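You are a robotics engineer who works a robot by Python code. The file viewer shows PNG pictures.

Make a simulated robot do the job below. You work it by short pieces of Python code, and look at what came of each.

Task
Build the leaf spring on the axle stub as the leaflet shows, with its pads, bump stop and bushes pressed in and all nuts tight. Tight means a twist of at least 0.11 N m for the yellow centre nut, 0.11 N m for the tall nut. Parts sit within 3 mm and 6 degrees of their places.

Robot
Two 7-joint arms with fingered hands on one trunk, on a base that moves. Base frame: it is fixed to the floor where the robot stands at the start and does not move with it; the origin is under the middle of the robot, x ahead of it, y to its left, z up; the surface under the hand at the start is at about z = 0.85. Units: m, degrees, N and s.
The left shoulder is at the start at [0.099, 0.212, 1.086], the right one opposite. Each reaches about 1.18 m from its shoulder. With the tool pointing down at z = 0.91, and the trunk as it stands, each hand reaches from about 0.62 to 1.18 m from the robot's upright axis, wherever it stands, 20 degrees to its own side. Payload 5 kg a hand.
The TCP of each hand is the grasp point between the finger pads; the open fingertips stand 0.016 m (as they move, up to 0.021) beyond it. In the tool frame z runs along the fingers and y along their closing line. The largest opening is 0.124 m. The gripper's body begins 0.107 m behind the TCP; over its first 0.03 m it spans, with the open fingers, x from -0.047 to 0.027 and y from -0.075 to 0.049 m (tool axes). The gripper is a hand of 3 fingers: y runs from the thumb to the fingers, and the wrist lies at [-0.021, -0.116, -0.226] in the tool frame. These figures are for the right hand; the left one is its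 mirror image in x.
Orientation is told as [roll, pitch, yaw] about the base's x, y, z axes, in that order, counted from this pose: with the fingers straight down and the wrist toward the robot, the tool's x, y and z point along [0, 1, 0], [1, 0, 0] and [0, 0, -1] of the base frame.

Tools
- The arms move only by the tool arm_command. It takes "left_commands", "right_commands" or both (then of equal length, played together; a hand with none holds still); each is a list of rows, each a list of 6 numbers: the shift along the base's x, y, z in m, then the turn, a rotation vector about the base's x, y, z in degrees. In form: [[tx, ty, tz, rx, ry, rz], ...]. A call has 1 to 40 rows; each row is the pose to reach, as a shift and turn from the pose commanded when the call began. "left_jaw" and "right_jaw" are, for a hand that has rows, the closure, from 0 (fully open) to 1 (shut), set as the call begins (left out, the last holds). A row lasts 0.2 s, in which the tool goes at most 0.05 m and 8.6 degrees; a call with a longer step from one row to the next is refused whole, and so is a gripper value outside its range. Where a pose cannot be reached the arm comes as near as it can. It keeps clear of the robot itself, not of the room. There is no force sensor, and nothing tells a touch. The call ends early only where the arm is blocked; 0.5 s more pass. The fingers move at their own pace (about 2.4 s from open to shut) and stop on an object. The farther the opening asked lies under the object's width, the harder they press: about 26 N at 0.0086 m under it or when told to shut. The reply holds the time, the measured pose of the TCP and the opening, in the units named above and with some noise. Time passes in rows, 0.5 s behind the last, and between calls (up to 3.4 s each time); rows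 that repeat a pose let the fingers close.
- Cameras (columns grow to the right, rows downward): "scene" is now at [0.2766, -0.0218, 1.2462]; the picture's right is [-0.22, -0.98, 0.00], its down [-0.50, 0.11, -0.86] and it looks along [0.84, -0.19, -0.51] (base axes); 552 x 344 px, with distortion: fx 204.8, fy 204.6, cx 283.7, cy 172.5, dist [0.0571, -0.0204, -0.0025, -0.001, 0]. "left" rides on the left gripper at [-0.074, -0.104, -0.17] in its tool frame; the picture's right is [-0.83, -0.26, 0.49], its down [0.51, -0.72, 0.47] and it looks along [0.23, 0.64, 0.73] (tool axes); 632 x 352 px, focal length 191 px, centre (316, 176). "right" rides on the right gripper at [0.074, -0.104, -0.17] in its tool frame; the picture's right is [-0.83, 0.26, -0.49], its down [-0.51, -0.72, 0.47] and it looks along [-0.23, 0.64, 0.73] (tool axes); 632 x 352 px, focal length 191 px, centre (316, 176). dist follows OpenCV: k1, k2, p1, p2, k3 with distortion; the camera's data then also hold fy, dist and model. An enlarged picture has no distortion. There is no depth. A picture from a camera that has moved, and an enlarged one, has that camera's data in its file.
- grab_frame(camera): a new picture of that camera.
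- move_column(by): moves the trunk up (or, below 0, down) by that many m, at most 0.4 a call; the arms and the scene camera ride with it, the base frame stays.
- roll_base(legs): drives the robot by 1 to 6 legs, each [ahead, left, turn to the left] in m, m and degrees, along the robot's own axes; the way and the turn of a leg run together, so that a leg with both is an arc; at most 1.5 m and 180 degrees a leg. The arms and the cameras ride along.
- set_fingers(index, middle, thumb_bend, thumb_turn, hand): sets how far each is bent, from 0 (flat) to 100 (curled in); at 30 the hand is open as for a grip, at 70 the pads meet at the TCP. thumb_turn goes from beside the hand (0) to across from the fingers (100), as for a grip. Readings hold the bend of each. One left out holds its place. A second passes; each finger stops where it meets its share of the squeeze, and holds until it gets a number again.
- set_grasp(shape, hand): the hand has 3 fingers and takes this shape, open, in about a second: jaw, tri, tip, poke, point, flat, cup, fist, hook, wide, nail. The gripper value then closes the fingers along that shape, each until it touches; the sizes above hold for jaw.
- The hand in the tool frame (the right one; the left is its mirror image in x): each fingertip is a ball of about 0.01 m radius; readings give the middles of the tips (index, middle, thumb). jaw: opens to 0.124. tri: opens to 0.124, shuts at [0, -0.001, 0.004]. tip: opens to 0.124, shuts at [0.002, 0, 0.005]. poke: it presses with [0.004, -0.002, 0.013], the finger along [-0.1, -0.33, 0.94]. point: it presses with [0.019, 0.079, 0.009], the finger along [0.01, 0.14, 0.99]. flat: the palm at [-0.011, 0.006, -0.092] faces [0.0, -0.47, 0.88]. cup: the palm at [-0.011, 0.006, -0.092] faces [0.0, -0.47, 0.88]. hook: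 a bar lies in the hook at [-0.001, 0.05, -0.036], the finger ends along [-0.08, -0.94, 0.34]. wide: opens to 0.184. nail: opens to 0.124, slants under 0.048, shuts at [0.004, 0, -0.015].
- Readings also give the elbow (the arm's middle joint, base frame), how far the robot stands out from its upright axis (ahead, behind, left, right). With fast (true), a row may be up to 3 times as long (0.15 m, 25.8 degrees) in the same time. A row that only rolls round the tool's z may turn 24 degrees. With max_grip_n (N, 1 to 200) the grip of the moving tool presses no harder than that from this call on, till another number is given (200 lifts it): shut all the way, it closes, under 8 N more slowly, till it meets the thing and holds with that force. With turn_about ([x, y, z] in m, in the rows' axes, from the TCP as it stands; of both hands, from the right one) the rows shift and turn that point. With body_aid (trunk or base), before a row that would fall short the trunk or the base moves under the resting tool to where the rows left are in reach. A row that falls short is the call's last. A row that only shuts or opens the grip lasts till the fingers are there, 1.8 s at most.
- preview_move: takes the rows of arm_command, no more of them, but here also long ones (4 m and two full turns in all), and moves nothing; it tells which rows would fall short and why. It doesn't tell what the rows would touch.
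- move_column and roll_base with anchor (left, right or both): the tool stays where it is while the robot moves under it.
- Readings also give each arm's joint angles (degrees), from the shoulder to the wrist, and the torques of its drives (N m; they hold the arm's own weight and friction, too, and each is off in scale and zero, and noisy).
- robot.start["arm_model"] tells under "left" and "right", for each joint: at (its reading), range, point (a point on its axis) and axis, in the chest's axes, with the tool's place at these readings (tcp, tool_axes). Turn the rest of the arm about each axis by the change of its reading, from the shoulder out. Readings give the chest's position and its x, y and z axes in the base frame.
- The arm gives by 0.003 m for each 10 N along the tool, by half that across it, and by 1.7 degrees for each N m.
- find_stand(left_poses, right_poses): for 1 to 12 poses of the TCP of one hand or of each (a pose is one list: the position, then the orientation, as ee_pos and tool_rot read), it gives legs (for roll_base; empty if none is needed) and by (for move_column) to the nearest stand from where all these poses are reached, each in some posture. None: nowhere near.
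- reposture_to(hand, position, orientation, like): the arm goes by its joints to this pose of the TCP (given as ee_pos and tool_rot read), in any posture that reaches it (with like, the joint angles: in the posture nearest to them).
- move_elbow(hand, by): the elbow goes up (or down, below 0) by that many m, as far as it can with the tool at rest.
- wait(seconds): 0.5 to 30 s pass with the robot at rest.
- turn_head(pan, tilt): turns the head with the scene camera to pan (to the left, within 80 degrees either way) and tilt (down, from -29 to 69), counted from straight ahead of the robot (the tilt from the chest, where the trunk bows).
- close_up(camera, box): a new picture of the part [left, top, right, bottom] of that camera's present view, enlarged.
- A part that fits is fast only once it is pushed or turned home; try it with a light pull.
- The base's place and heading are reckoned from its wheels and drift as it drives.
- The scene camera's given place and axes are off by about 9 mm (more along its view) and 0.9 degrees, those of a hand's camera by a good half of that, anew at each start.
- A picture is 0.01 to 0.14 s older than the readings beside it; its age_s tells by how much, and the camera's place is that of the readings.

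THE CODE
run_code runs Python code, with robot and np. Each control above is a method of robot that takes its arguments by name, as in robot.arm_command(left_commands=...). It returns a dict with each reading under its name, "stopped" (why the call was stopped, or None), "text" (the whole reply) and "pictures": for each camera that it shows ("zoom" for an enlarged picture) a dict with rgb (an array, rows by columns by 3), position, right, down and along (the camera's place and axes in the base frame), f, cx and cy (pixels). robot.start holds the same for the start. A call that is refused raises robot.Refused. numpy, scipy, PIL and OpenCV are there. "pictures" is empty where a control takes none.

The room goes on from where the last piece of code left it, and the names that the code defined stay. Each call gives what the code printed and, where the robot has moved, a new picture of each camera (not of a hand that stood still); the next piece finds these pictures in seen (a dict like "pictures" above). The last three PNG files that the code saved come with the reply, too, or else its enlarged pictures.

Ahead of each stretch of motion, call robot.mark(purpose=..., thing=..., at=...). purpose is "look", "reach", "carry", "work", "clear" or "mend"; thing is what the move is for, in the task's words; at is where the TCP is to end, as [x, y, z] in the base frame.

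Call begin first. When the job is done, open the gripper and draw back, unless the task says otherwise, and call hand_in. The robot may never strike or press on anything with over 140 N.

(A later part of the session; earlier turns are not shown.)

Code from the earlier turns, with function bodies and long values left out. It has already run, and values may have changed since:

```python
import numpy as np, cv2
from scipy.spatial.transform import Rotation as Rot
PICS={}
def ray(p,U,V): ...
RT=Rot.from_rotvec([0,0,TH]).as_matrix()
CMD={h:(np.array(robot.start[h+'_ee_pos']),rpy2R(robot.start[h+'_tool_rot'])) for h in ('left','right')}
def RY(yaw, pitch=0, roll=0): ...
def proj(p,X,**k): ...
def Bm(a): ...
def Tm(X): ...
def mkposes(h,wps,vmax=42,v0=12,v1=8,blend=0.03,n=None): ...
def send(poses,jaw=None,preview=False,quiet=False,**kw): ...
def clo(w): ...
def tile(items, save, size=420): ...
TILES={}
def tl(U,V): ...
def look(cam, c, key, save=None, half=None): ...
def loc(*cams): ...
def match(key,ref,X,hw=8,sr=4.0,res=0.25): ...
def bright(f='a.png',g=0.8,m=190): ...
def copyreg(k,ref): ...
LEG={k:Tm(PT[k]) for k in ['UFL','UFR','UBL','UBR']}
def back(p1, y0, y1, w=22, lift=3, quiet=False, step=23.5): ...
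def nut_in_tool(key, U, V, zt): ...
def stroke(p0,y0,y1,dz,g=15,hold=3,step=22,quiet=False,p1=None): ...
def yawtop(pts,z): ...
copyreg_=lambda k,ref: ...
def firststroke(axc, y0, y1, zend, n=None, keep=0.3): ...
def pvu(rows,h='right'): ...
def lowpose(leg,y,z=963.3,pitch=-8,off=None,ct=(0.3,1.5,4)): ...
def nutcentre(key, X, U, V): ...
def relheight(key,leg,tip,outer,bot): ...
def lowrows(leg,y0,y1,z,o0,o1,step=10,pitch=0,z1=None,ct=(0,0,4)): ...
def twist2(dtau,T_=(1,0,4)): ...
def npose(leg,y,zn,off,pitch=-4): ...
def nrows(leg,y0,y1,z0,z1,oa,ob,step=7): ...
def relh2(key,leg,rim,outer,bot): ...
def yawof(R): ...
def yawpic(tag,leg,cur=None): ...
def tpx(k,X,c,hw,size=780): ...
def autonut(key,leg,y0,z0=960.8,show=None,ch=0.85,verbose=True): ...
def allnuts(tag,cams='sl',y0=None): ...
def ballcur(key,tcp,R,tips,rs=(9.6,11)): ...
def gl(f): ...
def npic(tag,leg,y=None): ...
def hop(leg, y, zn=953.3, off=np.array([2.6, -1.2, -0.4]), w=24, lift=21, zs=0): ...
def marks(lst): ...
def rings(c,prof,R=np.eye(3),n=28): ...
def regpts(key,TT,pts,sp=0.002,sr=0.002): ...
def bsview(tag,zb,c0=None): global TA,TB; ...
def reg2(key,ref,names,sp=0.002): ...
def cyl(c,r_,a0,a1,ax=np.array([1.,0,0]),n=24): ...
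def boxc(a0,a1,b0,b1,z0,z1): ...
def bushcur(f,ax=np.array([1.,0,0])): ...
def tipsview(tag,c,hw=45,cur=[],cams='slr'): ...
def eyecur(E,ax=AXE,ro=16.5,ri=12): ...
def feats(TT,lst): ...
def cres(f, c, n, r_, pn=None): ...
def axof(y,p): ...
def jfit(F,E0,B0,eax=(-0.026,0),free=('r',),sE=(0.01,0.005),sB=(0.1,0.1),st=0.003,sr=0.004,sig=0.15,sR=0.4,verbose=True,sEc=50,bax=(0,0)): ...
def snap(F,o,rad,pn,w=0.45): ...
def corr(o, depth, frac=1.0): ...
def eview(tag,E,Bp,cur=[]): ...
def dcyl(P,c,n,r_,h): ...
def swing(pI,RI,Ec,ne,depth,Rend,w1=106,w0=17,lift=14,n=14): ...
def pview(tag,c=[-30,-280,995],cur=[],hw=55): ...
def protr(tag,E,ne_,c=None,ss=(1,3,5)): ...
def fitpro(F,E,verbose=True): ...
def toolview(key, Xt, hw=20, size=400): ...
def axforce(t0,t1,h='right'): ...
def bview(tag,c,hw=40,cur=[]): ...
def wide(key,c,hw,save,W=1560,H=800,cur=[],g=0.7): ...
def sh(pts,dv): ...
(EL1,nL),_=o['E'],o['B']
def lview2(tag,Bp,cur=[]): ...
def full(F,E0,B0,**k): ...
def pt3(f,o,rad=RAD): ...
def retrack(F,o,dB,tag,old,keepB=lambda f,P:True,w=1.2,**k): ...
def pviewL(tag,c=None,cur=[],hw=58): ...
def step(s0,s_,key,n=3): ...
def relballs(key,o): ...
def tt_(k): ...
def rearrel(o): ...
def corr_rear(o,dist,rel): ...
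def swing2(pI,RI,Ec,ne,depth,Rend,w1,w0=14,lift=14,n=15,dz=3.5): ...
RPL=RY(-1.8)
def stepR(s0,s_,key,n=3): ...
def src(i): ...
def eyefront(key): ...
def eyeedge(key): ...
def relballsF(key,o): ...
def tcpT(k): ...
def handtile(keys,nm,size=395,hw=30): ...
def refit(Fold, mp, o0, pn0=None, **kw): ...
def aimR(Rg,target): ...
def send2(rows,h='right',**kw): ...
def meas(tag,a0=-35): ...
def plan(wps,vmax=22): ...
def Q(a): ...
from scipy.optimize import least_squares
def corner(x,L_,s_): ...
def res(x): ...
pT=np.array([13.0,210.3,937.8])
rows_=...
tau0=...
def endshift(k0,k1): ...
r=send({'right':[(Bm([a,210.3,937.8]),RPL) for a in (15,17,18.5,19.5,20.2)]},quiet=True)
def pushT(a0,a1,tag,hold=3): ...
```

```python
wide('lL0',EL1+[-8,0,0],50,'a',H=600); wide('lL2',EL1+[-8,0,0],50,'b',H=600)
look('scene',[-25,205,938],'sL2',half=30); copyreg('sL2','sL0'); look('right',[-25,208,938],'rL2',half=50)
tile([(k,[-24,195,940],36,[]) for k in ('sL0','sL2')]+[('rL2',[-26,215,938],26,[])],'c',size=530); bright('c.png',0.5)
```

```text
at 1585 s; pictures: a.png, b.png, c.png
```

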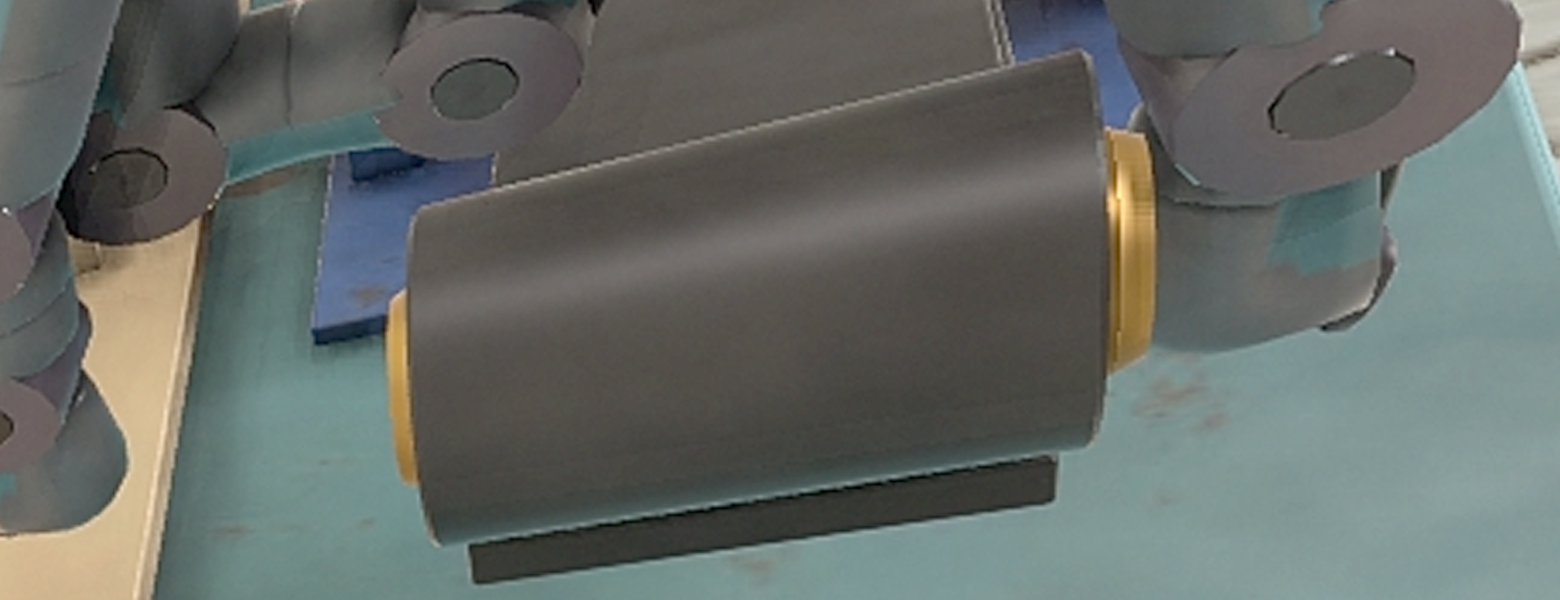

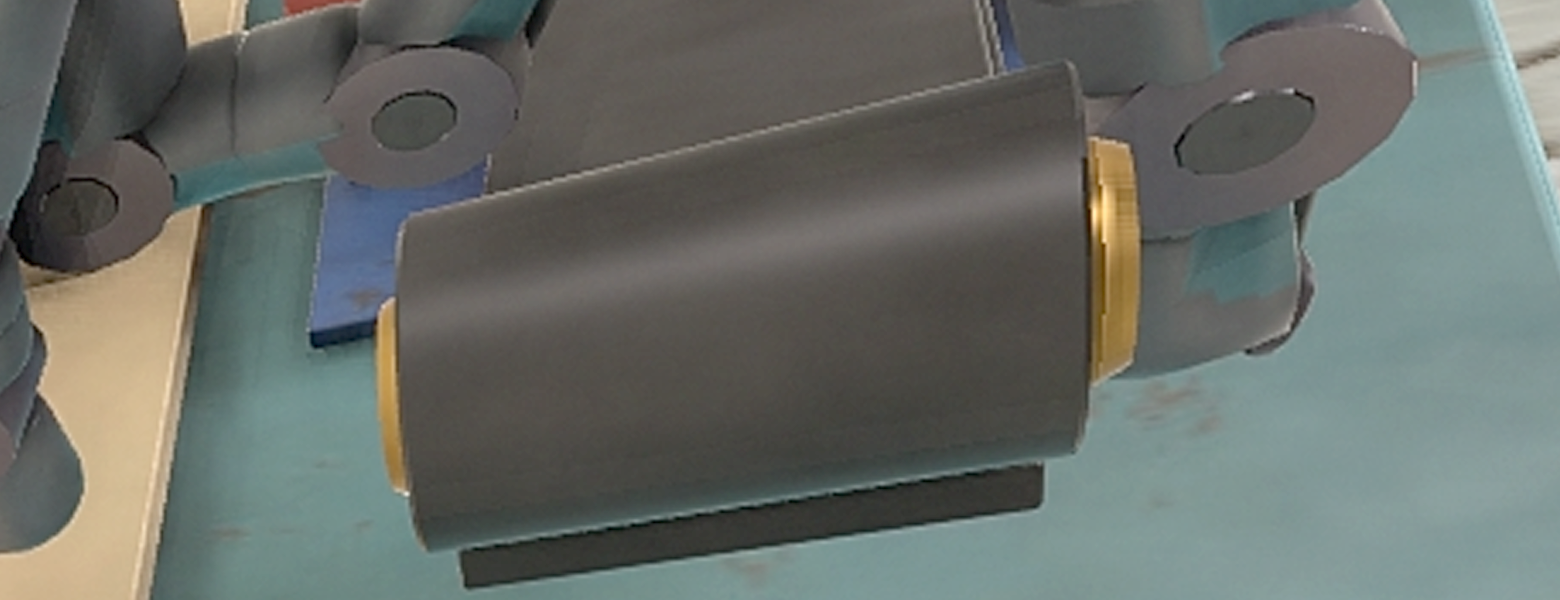

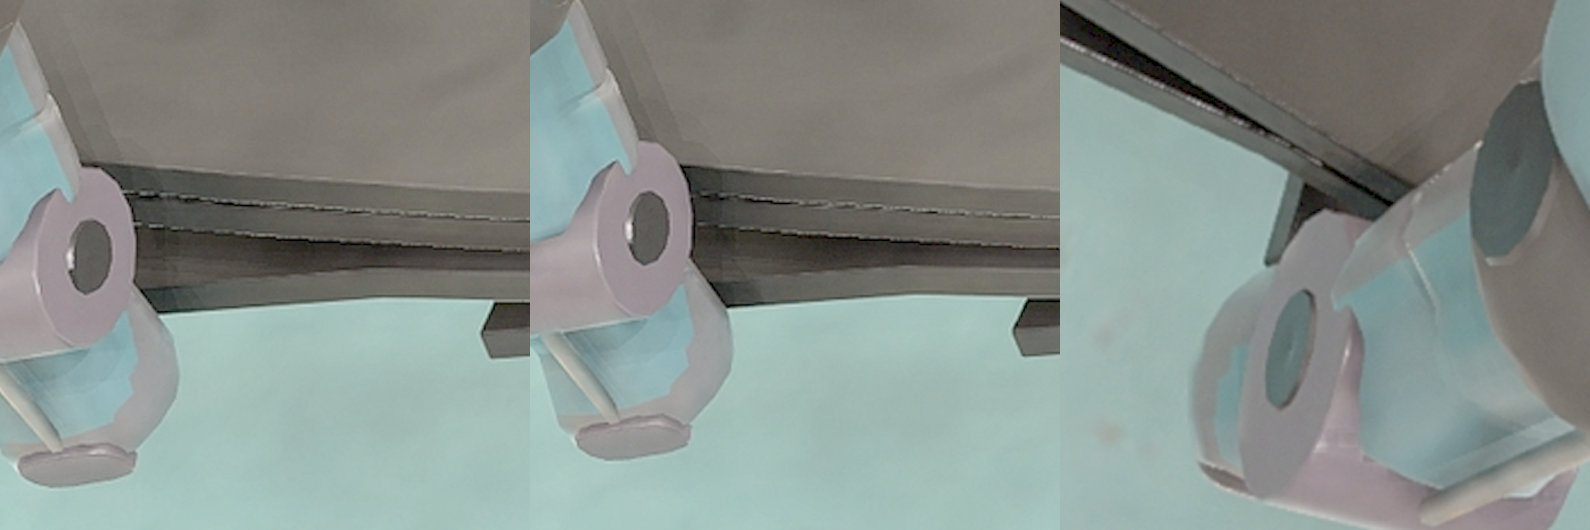

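```python
look('left',[0,250,975],'lL3',half=52); copyreg('lL3','lS8'); print(eyeedge('lL3'))
e=eyeedge('lL3')[0]; a_=22.7
for i in range(4):
    if e>-22.15: break
    a1=min(a_+1.2,25.1); pushT(a_,a1,'L%d'%(4+i),hold=1); a_=a1; e=eyeedge('lL%d'%(4+i))[0]
print(a_,e)
if e>-22.3:
    robot.mark(purpose='clear',thing='leaf spring',at=list(Bm([6,210.3,940])))
    r=send({'right':[(Bm([a,210.3,z]),RPL) for a,z in ((a_-4,937.6),(a_-10,938),(8,940))]},quiet=True)
    look('left',[0,250,975],'lL9',half=52); copyreg('lL9','lS8'); print('free',eyeedge('lL9'))
```

```text
[-23.28  21.99]
7.6 [35.92, 7.28, 14.18, -8.46, -2.73, -0.99, 0.16] [ 20.6 211.4 939.1] [-0.0005, -0.0582, 0.0037]
[('L1', 0.27, 0.99), ('L2', 0.17, 0.99), ('L3', -0.04, 0.98), ('L4', 0.05, 0.98), ('ref', -0.21, 0.98)] -22.99
10.6 [36.35, 8.08, 14.7, -9.68, -3.29, -1.38, 0.37] [ 21.2 211.2 939.3] [-0.0002, -0.0578, 0.0041]
[('L1', 0.36, 0.99), ('L2', 0.2, 0.99), ('L3', 0.01, 0.98), ('L4', 0.09, 0.98), ('ref', -0.25, 0.99)] -22.74
13.0 [35.94, 8.9, 14.44, -10.96, -3.87, -1.48, 0.32] [ 20.5 211.2 939. ] [-0.0001, -0.0567, 0.0033]
[('L1', 0.4, 0.98), ('L2', 0.2, 0.98), ('L3', -0.08, 0.98), ('L4', 0.04, 0.98), ('ref', -0.4, 0.99)] -22.4
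12.6 [35.76, 9.56, 14.19, -10.83, -3.65, -1.6, 0.33] [ 20.4 211.4 939.2] [0.0002, -0.0574, 0.0039]
[('L1', 0.37, 0.99), ('L2', 0.15, 0.99), ('L3', -0.13, 0.98), ('L4', -0.04, 0.97), ('ref', -0.4, 0.99)] -22.25
25.1 -22.25
free [-23.47  21.81]
at 1594 s; pictures: scene, right, 4604_zoom.png, 4606_zoom.png, 4609_zoom.png
```

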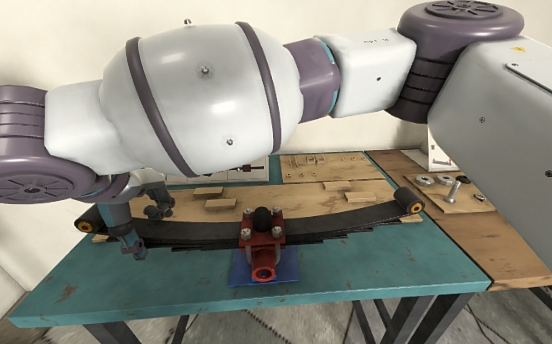

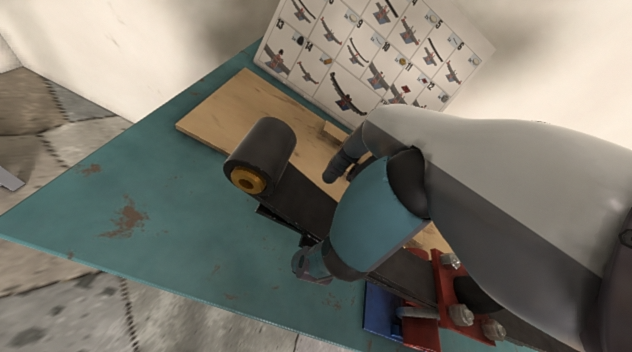

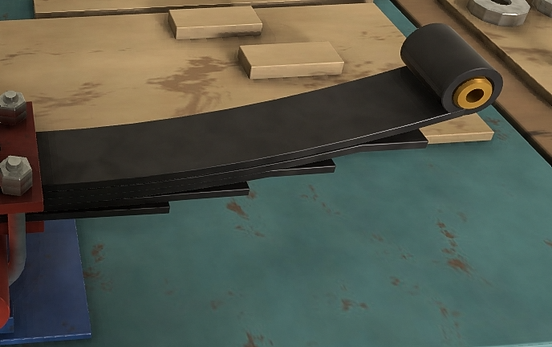

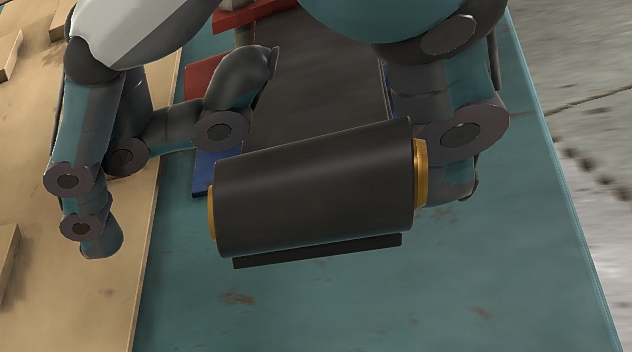

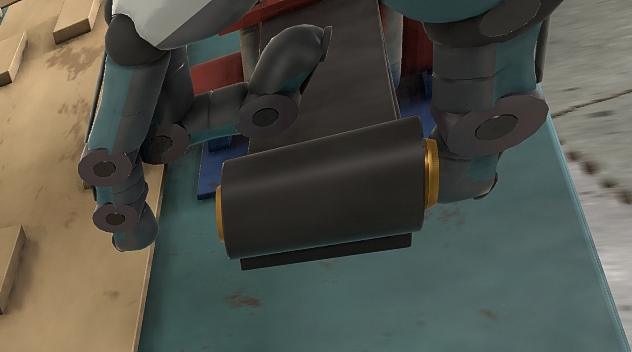

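```python
look('scene',[-22,-185,935],'sL9',half=52); copyreg('sL9','sL0r'); print(endshift('sL0r','sL9'))
look('left',[0,250,975],'lL10',half=52); copyreg('lL10','lS8'); print(eyeedge('lL10'),eyeedge('lL0'))
look('scene',[-25,205,938],'sL10',half=30); copyreg('sL10','sL0')
for nm,P_ in (('L2',[-24.6,169.6,921]),('L3',[-24.6,178,932])):
    m=match('sL10','sL0',Bm(P_),hw=9); u0=proj('sL10',Bm(P_)); e=np.ravel(proj('sL10',Bm(np.array(P_)+[1,0,0]))-u0); d_=np.ravel(np.array(m[0])-u0); print(nm,d_.round(2),e.round(2),m[1])
tile([(k,[-24,185,935],30,[]) for k in ('sL0','sL10')],'c',size=780); bright('c.png',0.5)
```

```text
[('L1', -2.41, 0.99), ('L2', -2.28, 0.98), ('L3', -2.06, 0.98), ('L4', -1.52, 0.92), ('ref', -1.48, 0.98)]
[-23.3   21.94] [-24.27  20.9 ]
L2 [11.07 10.24] [ 2.36 -5.02] 0.9928402
L3 [ 8.54 10.44] [ 2.57 -5.01] 0.9941117
at 1596 s; pictures: c.png
```

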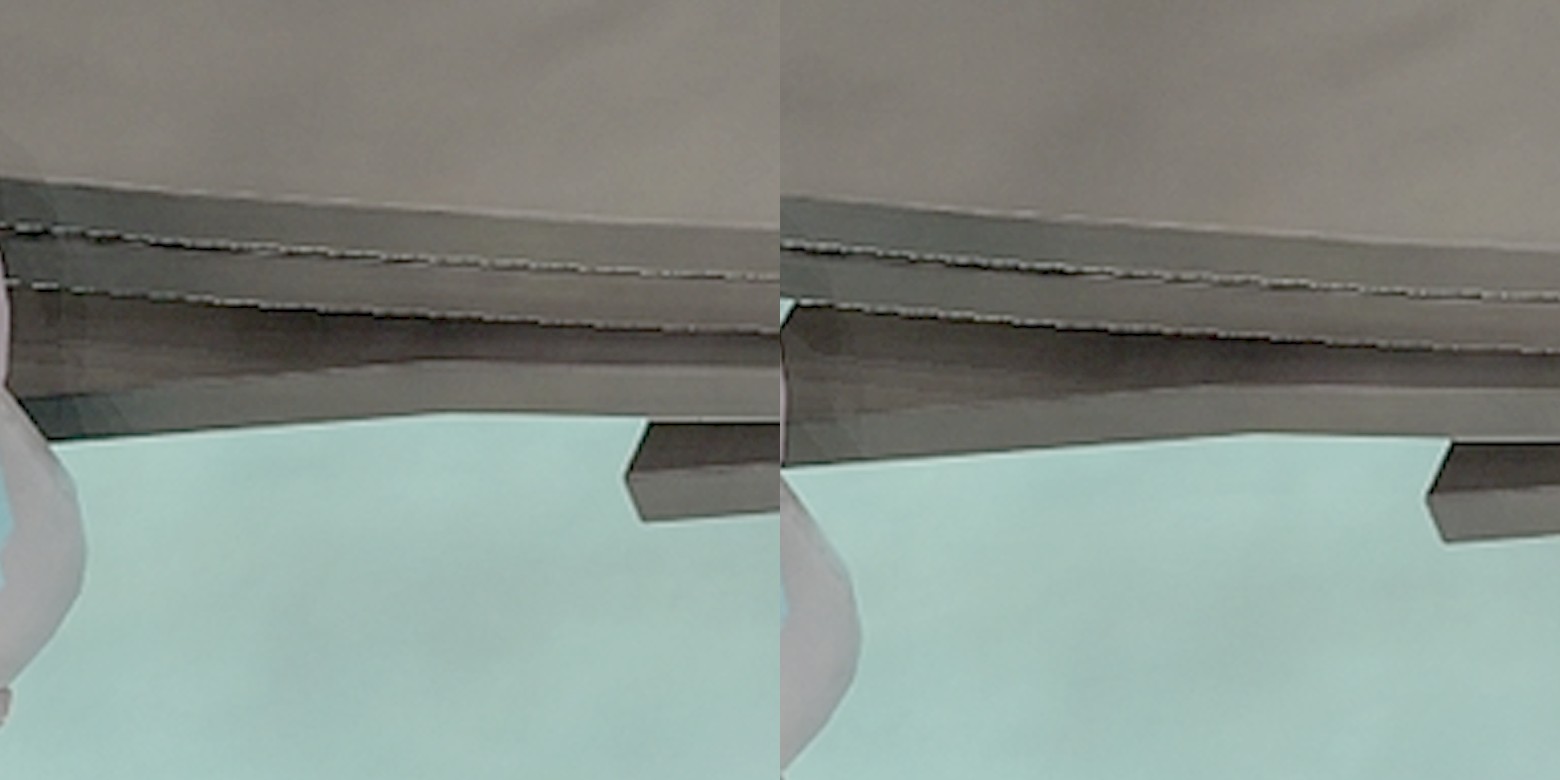

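```python
loc('scene'); look('scene',[-22,160,930],'sM1',half=46); look('scene',[-22,-185,935],'sM2',half=52); look('scene',[0,0,900],'sM3',half=42)
print([k for k in PICS if k.startswith('sM')])
def rel(k0,k1,items):
    out={}
    for nm,P_ in items:
        m=match(k1,k0,Bm(P_),hw=9)
        if not m: continue
        u0=np.ravel(proj(k1,Bm(P_))); J=np.stack([np.ravel(proj(k1,Bm(np.array(P_)+d)))-u0 for d in ([1,0,0],[0,1,0])],1)
        out[nm]=(np.linalg.solve(J,np.ravel(m[0])-u0).round(2).tolist(),round(float(m[1]),2))
    return out
print(rel('sK1','sM1',[('L1',[-21.3,119.7,912]),('L2',[-24.6,169.6,921]),('spot',[-50,95,849]),('block',[145,75,857])]))
print(rel('sK2','sM2',[('L1',[-22,-119.7,913]),('L2',[-19.4,-169.6,921]),('L3',[-18.7,-220.1,935.5]),('L4',[-22,-269.7,955]),('block',[140,-250,865])]))
print(rel('sJ3','sM3',[('UFL',LEG['UFL']),('UFR',LEG['UFR'])]))
tile([('sM1',[-22,165,930],85,[]),('sM2',[-22,-180,935],100,[])],'a',size=780); bright('a.png',0.5); TA=dict(TILES)
```

```text
autoreg [('scene', 25)]
['sM1a', 'sM1b', 'sM2a', 'sM2b', 'sM3a', 'sM3b', 'sM4a', 'sM4b', 'sM1', 'sM2', 'sM3']
{'L1': ([0.01, -0.01], 0.97), 'L2': ([-0.03, -0.16], 0.99), 'spot': ([0.03, -0.2], 0.84), 'block': ([-0.37, -0.05], 0.92)}
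{'L1': ([-0.35, 0.11], 0.98), 'L2': ([-0.51, 0.15], 0.99), 'L3': ([-0.87, 0.26], 0.98), 'L4': ([-1.06, 0.42], 0.94), 'block': ([-3.48, -2.32], 0.98)}
{'UFL': ([-0.25, -0.11], 0.97), 'UFR': ([-0.25, -0.04], 0.98)}
at 1599 s; pictures: a.png
```

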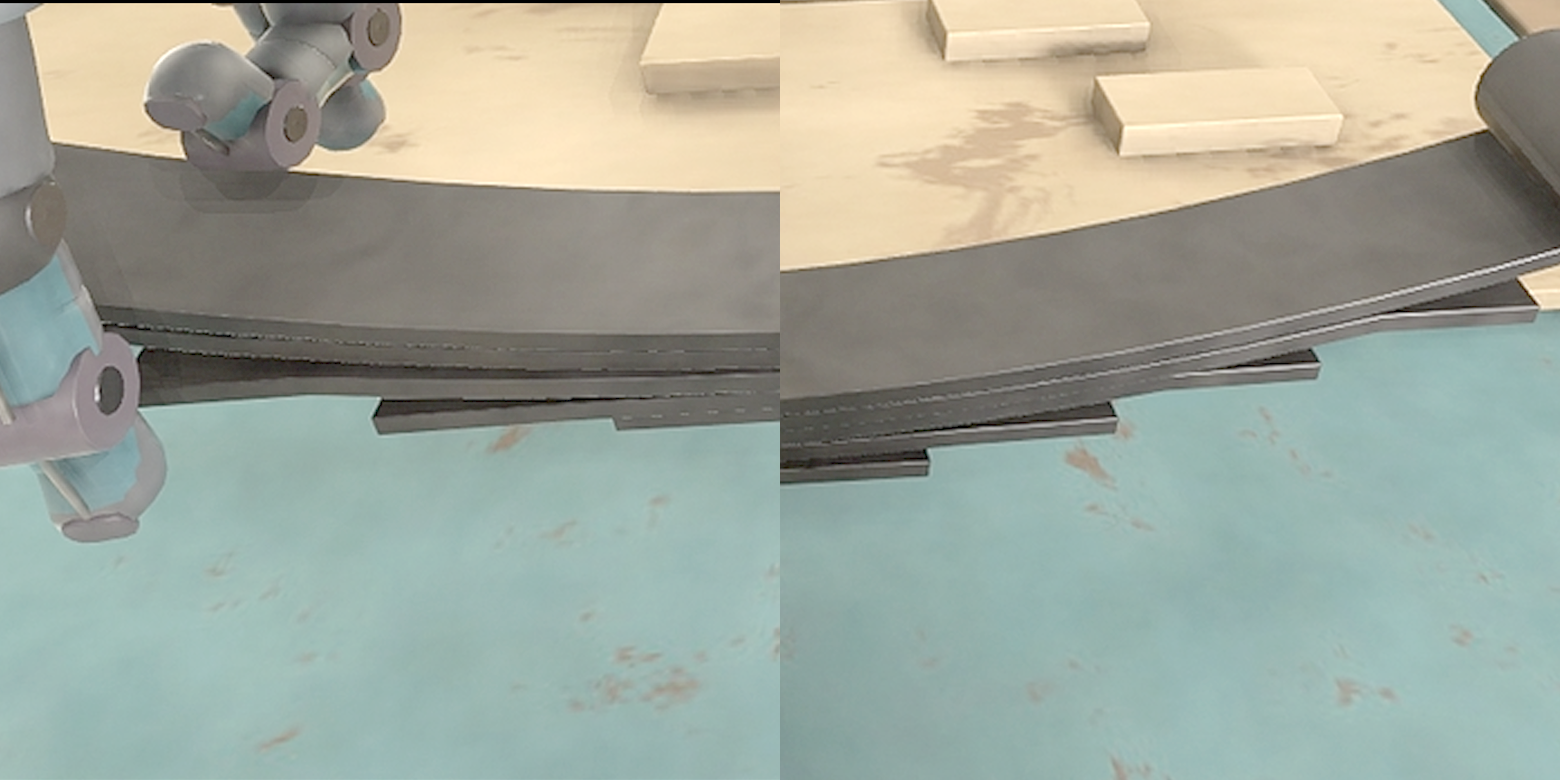

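```python
robot.mark(purpose='work',thing='square the third leaf on the axle stub',at=list(Bm([25.8,210.3,937.5])))
r=send({'right':[(Bm([a,210.3,937.5]),RPL) for a in [12,17,20.5,23,24.8,25.8]+[25.8]*16]},quiet=True); print(round(axforce(tau0,r['right_joint torques']),1))
pEnd=np.array([-140,-60,1120])
robot.mark(purpose='clear',thing='leaf spring',at=list(Bm(pEnd)))
first=[(Bm([a,210.3,z]),RPL) for a,z in ((21,937.6),(14,938),(6,941))]
CM=CMD['right']; CMD['right']=first[-1]
rest=mkposes('right',[(Bm([2,208,1030]),RPL),(Bm([-60,130,1100]),RY(8)),(Bm(pEnd),RY(20))],38,10,8,0.02); CMD['right']=CM
if pvu(first+rest):
    r=send({'right':first+rest},jaw={'right':0.0})
    loc('scene'); look('scene',[-22,160,930],'sN1',half=46); look('scene',[-22,-185,935],'sN2',half=52); look('scene',[0,0,900],'sN3',half=42); look('left',EL1,'lN9',half=46); copyreg('lN9','lS8')
    print(rel('sK1','sN1',[('L1',[-21.3,119.7,912]),('L2',[-24.6,169.6,921]),('L3',[-25.3,220,935.5])]))
    print(rel('sK2','sN2',[('L1',[-22,-119.7,913]),('L2',[-19.4,-169.6,921]),('L3',[-18.7,-220.1,935.5]),('L4',[-22,-269.7,955])]))
    print(rel('sJ3','sN3',[(n,LEG[n]) for n in LEG])); print(eyeedge('lN9'))
    tile([('sZ1',[0,0,925],75,[]),('sN3',[0,0,925],75,[])],'b',size=780); bright('b.png',0.7); wide('lN9',EL1+[-3,0,0],50,'c',H=600)
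```

```text
12.2
18 every row is in reach
clock 1607.9 stopped None
right T [-141.9  -59.1 1122.9] rpy [ 0.3  0.2 20.3] w 0.1198 tip bend [31.0, 93.0, 32.0, 97.0] 
   tips [[-0.0003, 0.0689, 0.0042], [-0.0138, -0.0049, -0.0564], [0.0003, -0.0737, 0.0014]] 
   q [153.2, 43.8, -65.3, 140.6, 99.2, -94.2, 79.9] tau [22.98, -5.05, 9.46, -12.09, -1.07, 0.2, 0.0] elbow [-0.156 -0.543  1.248]
autoreg [('scene', 28)]
{'L1': ([0.35, 0.48], 0.96), 'L2': ([0.5, 0.48], 0.99), 'L3': ([0.83, 0.54], 1.0)}
{'L1': ([-0.33, -0.06], 0.99), 'L4': ([-1.2, -0.45], 0.96)}
{'UFL': ([-0.15, 0.28], 0.95), 'UFR': ([-0.12, 0.15], 0.98), 'UBL': ([-0.06, 0.29], 0.86), 'UBR': ([0.02, 0.09], 0.9)}
[-22.73  22.49]
at 1609 s; pictures: scene, right, b.png, c.png
```

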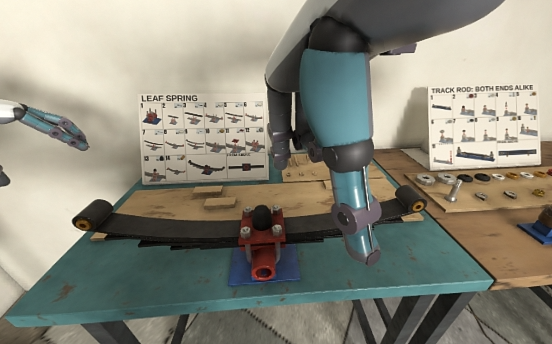

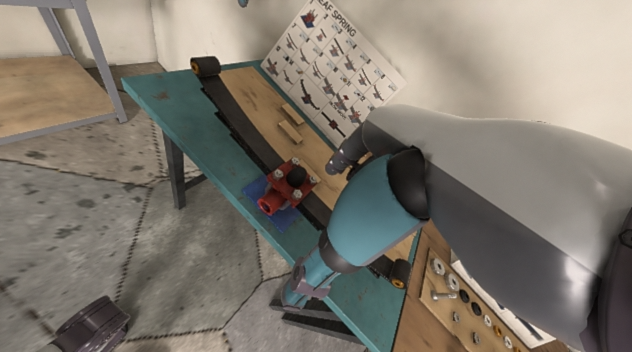

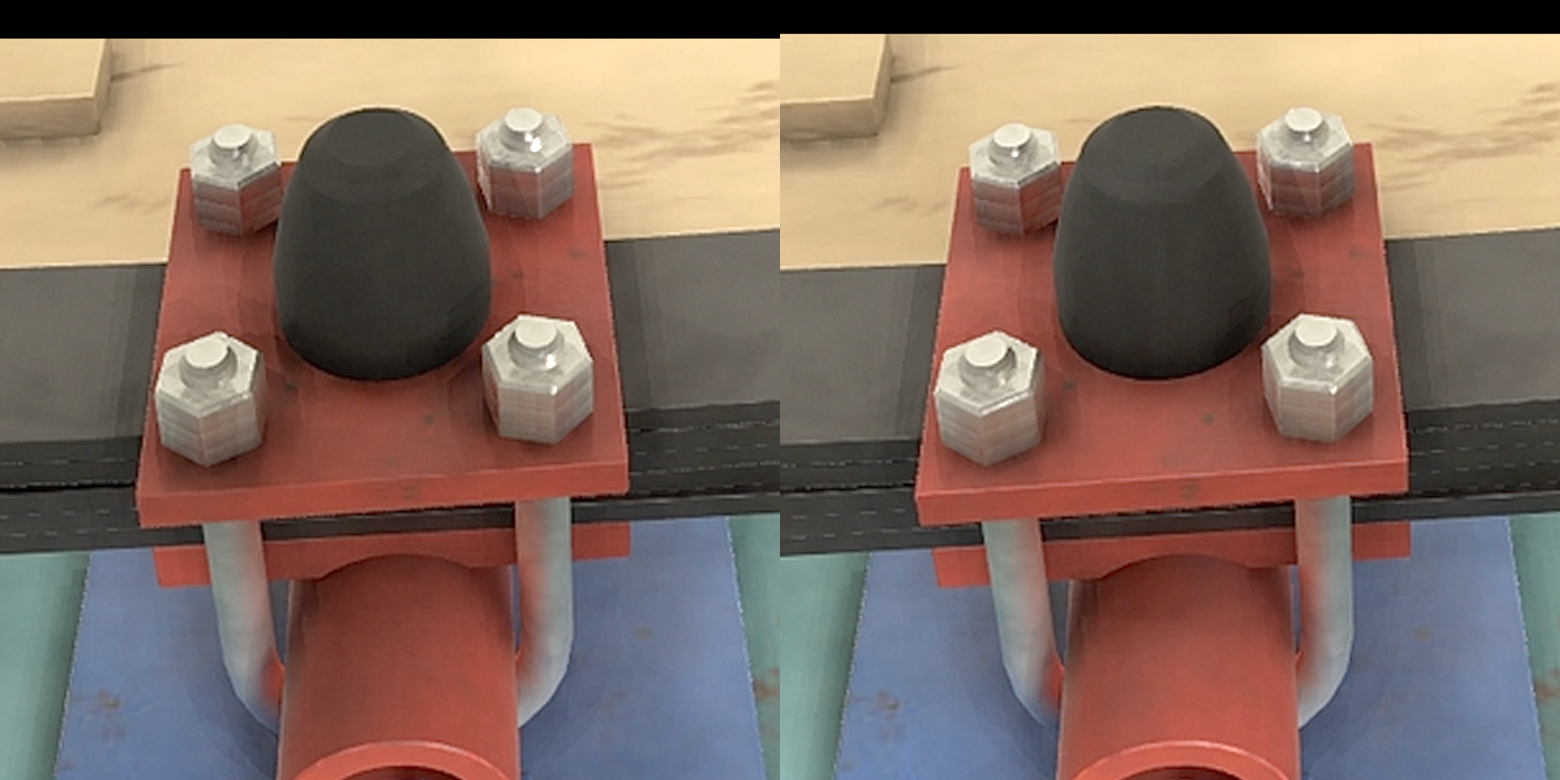

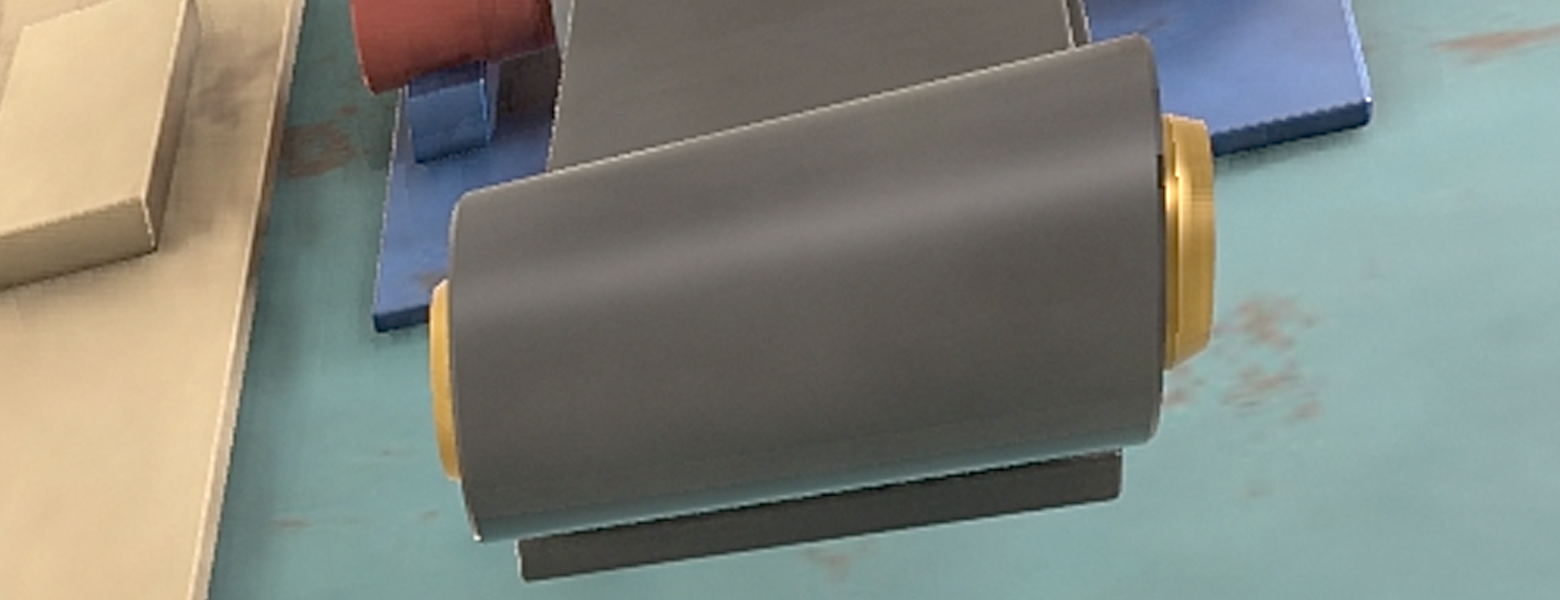

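```python
EL_=np.array([0,284.5,993.]); ER_=np.array([0,-284.5,993.])
look('scene',EL_,'sP1',half=28); look('scene',ER_,'sP2',half=26); look('right',EL_,'rP1',half=30); look('right',ER_,'rP2',half=32)
tile([('sP1',EL_,38,[]),('sP2',ER_,38,[])],'a',size=780); bright('a.png',0.7); TA=dict(TILES)
tile([('rP1',EL_,38,[]),('rP2',ER_,38,[])],'b',size=780); bright('b.png',0.7); TB=dict(TILES)
```

```text
at 1612 s; pictures: a.png, b.png
```

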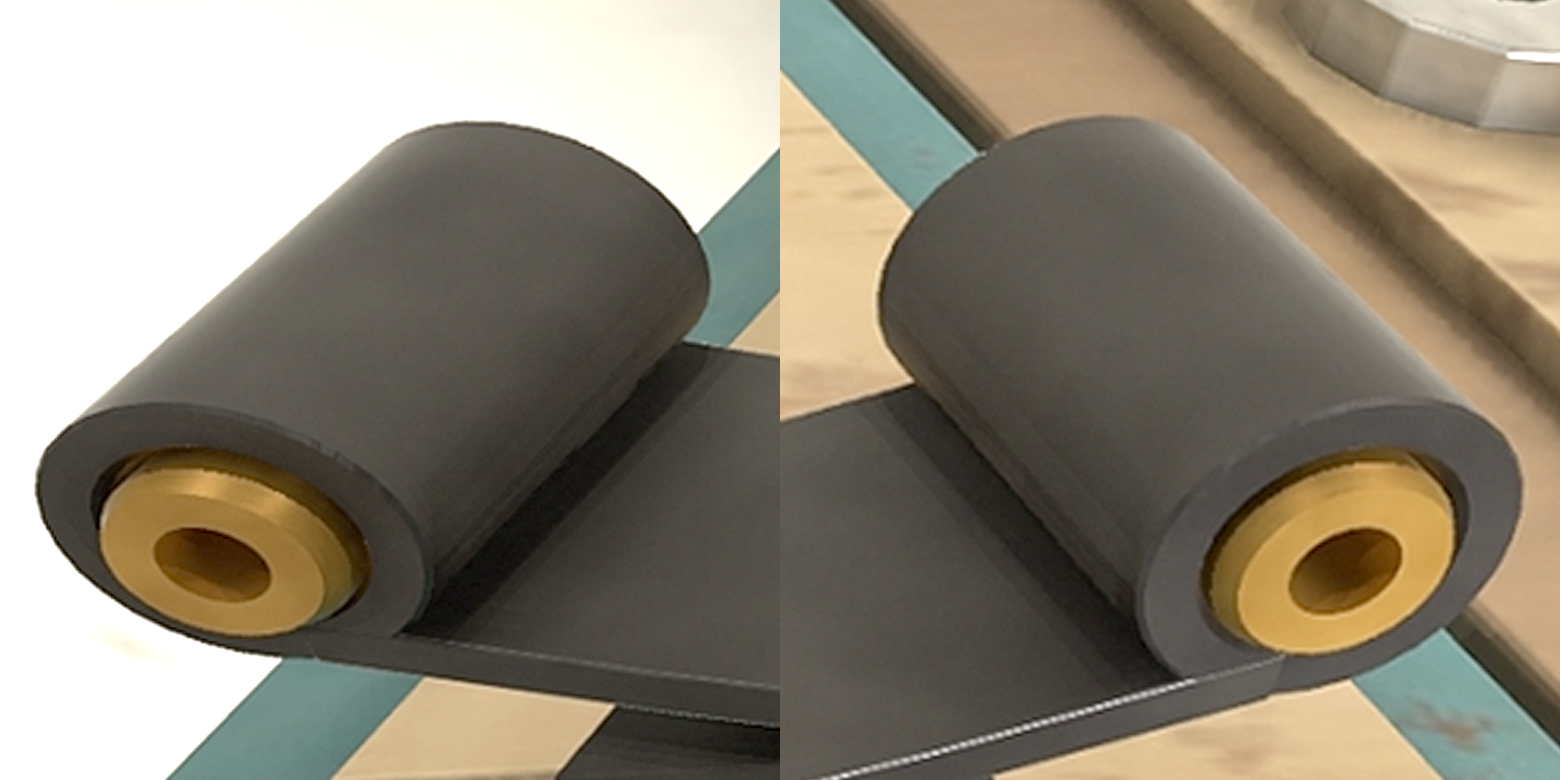

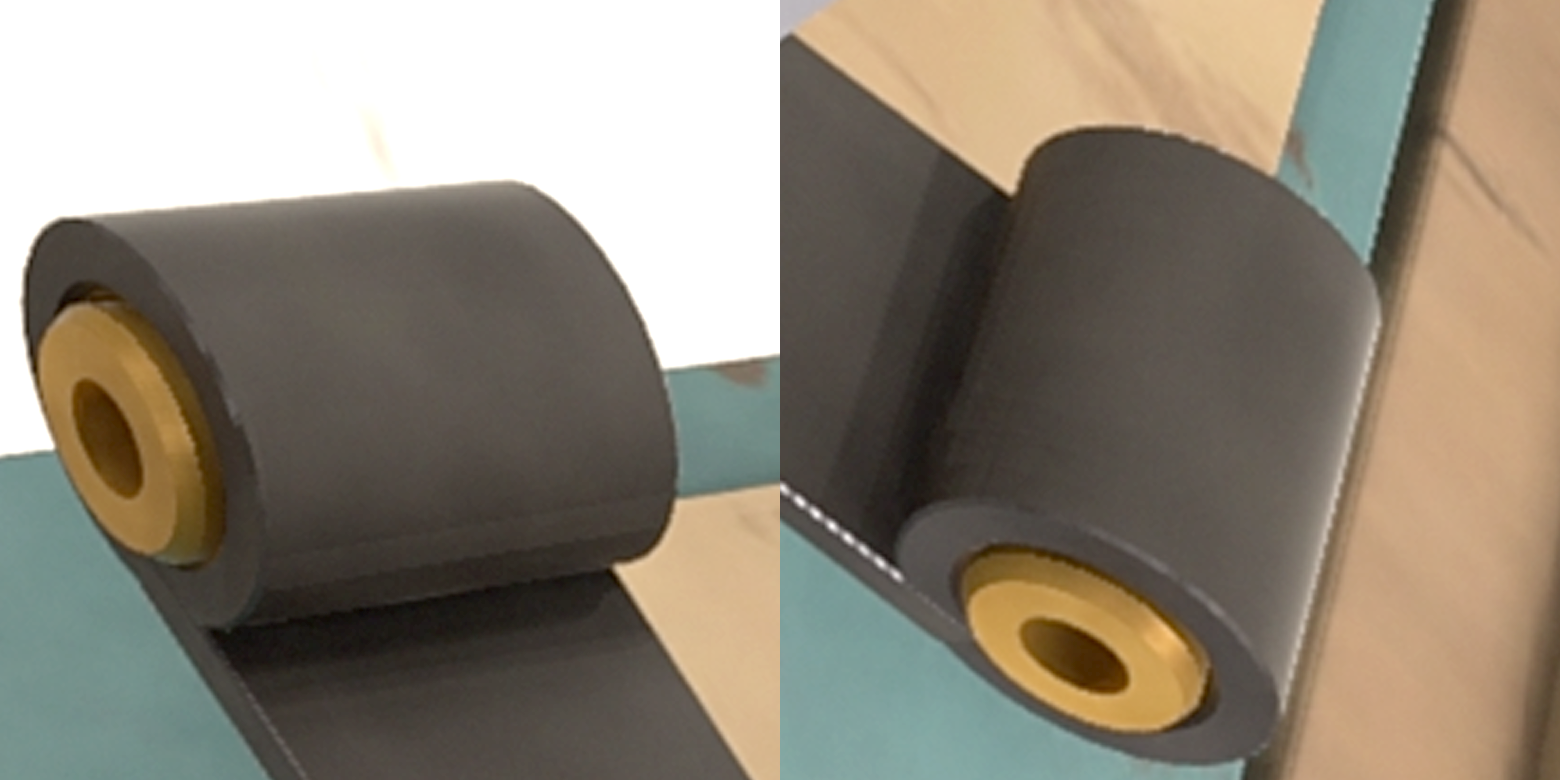

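```python
obs=[]
for TT_,lst in ((TA,[(1,212,566),(-1,1346,572)]),(TB,[(1,108,440),(-1,1075,656)])):
    TILES.update(TT_)
    for s_,U_,V_ in lst:
        k,u,v=tl(U_,V_); C_,d_=ray(k,u,v); obs.append((s_,k[0],Tm(C_),RT.T@d_/np.linalg.norm(d_)))
def res(x):
    out=[]
    for s_,cam,C_,d_ in obs:
        if cam=='r': C_=C_+x[6:9]; d_=Rot.from_rotvec(x[9:12]).apply(d_)
        P_=np.array([x[0]+s_*x[1],x[2]+s_*x[3],x[4]+s_*x[5]]); v=P_-C_; out+=list((v-d_*(v@d_))/0.3)
    return np.r_[out,(x[0]+25)/0.7,x[2]/0.7,x[5]/0.4,x[6:9]/4,x[9:12]/0.006]
s=least_squares(res,np.r_[-25,0,0,285,993,0,np.zeros(6)]); sd=np.sqrt(np.diag(np.linalg.inv(s.jac.T@s.jac)))
print('mean a %.2f, left-right offset %.2f +-%.2f, b0 %.2f half %.1f z %.1f dz %.2f'%(s.x[0],s.x[1],sd[1],s.x[2],s.x[3],s.x[4],s.x[5]),np.abs(s.fun).max().round(2))
```

```text
mean a -25.02, left-right offset 0.66 +-0.46, b0 -0.01 half 285.0 z 992.6 dz -0.01 0.65
at 1612 s; pictures: none, as the robot has not moved
```

Request:
hand_in()

```text
Handed in.
```

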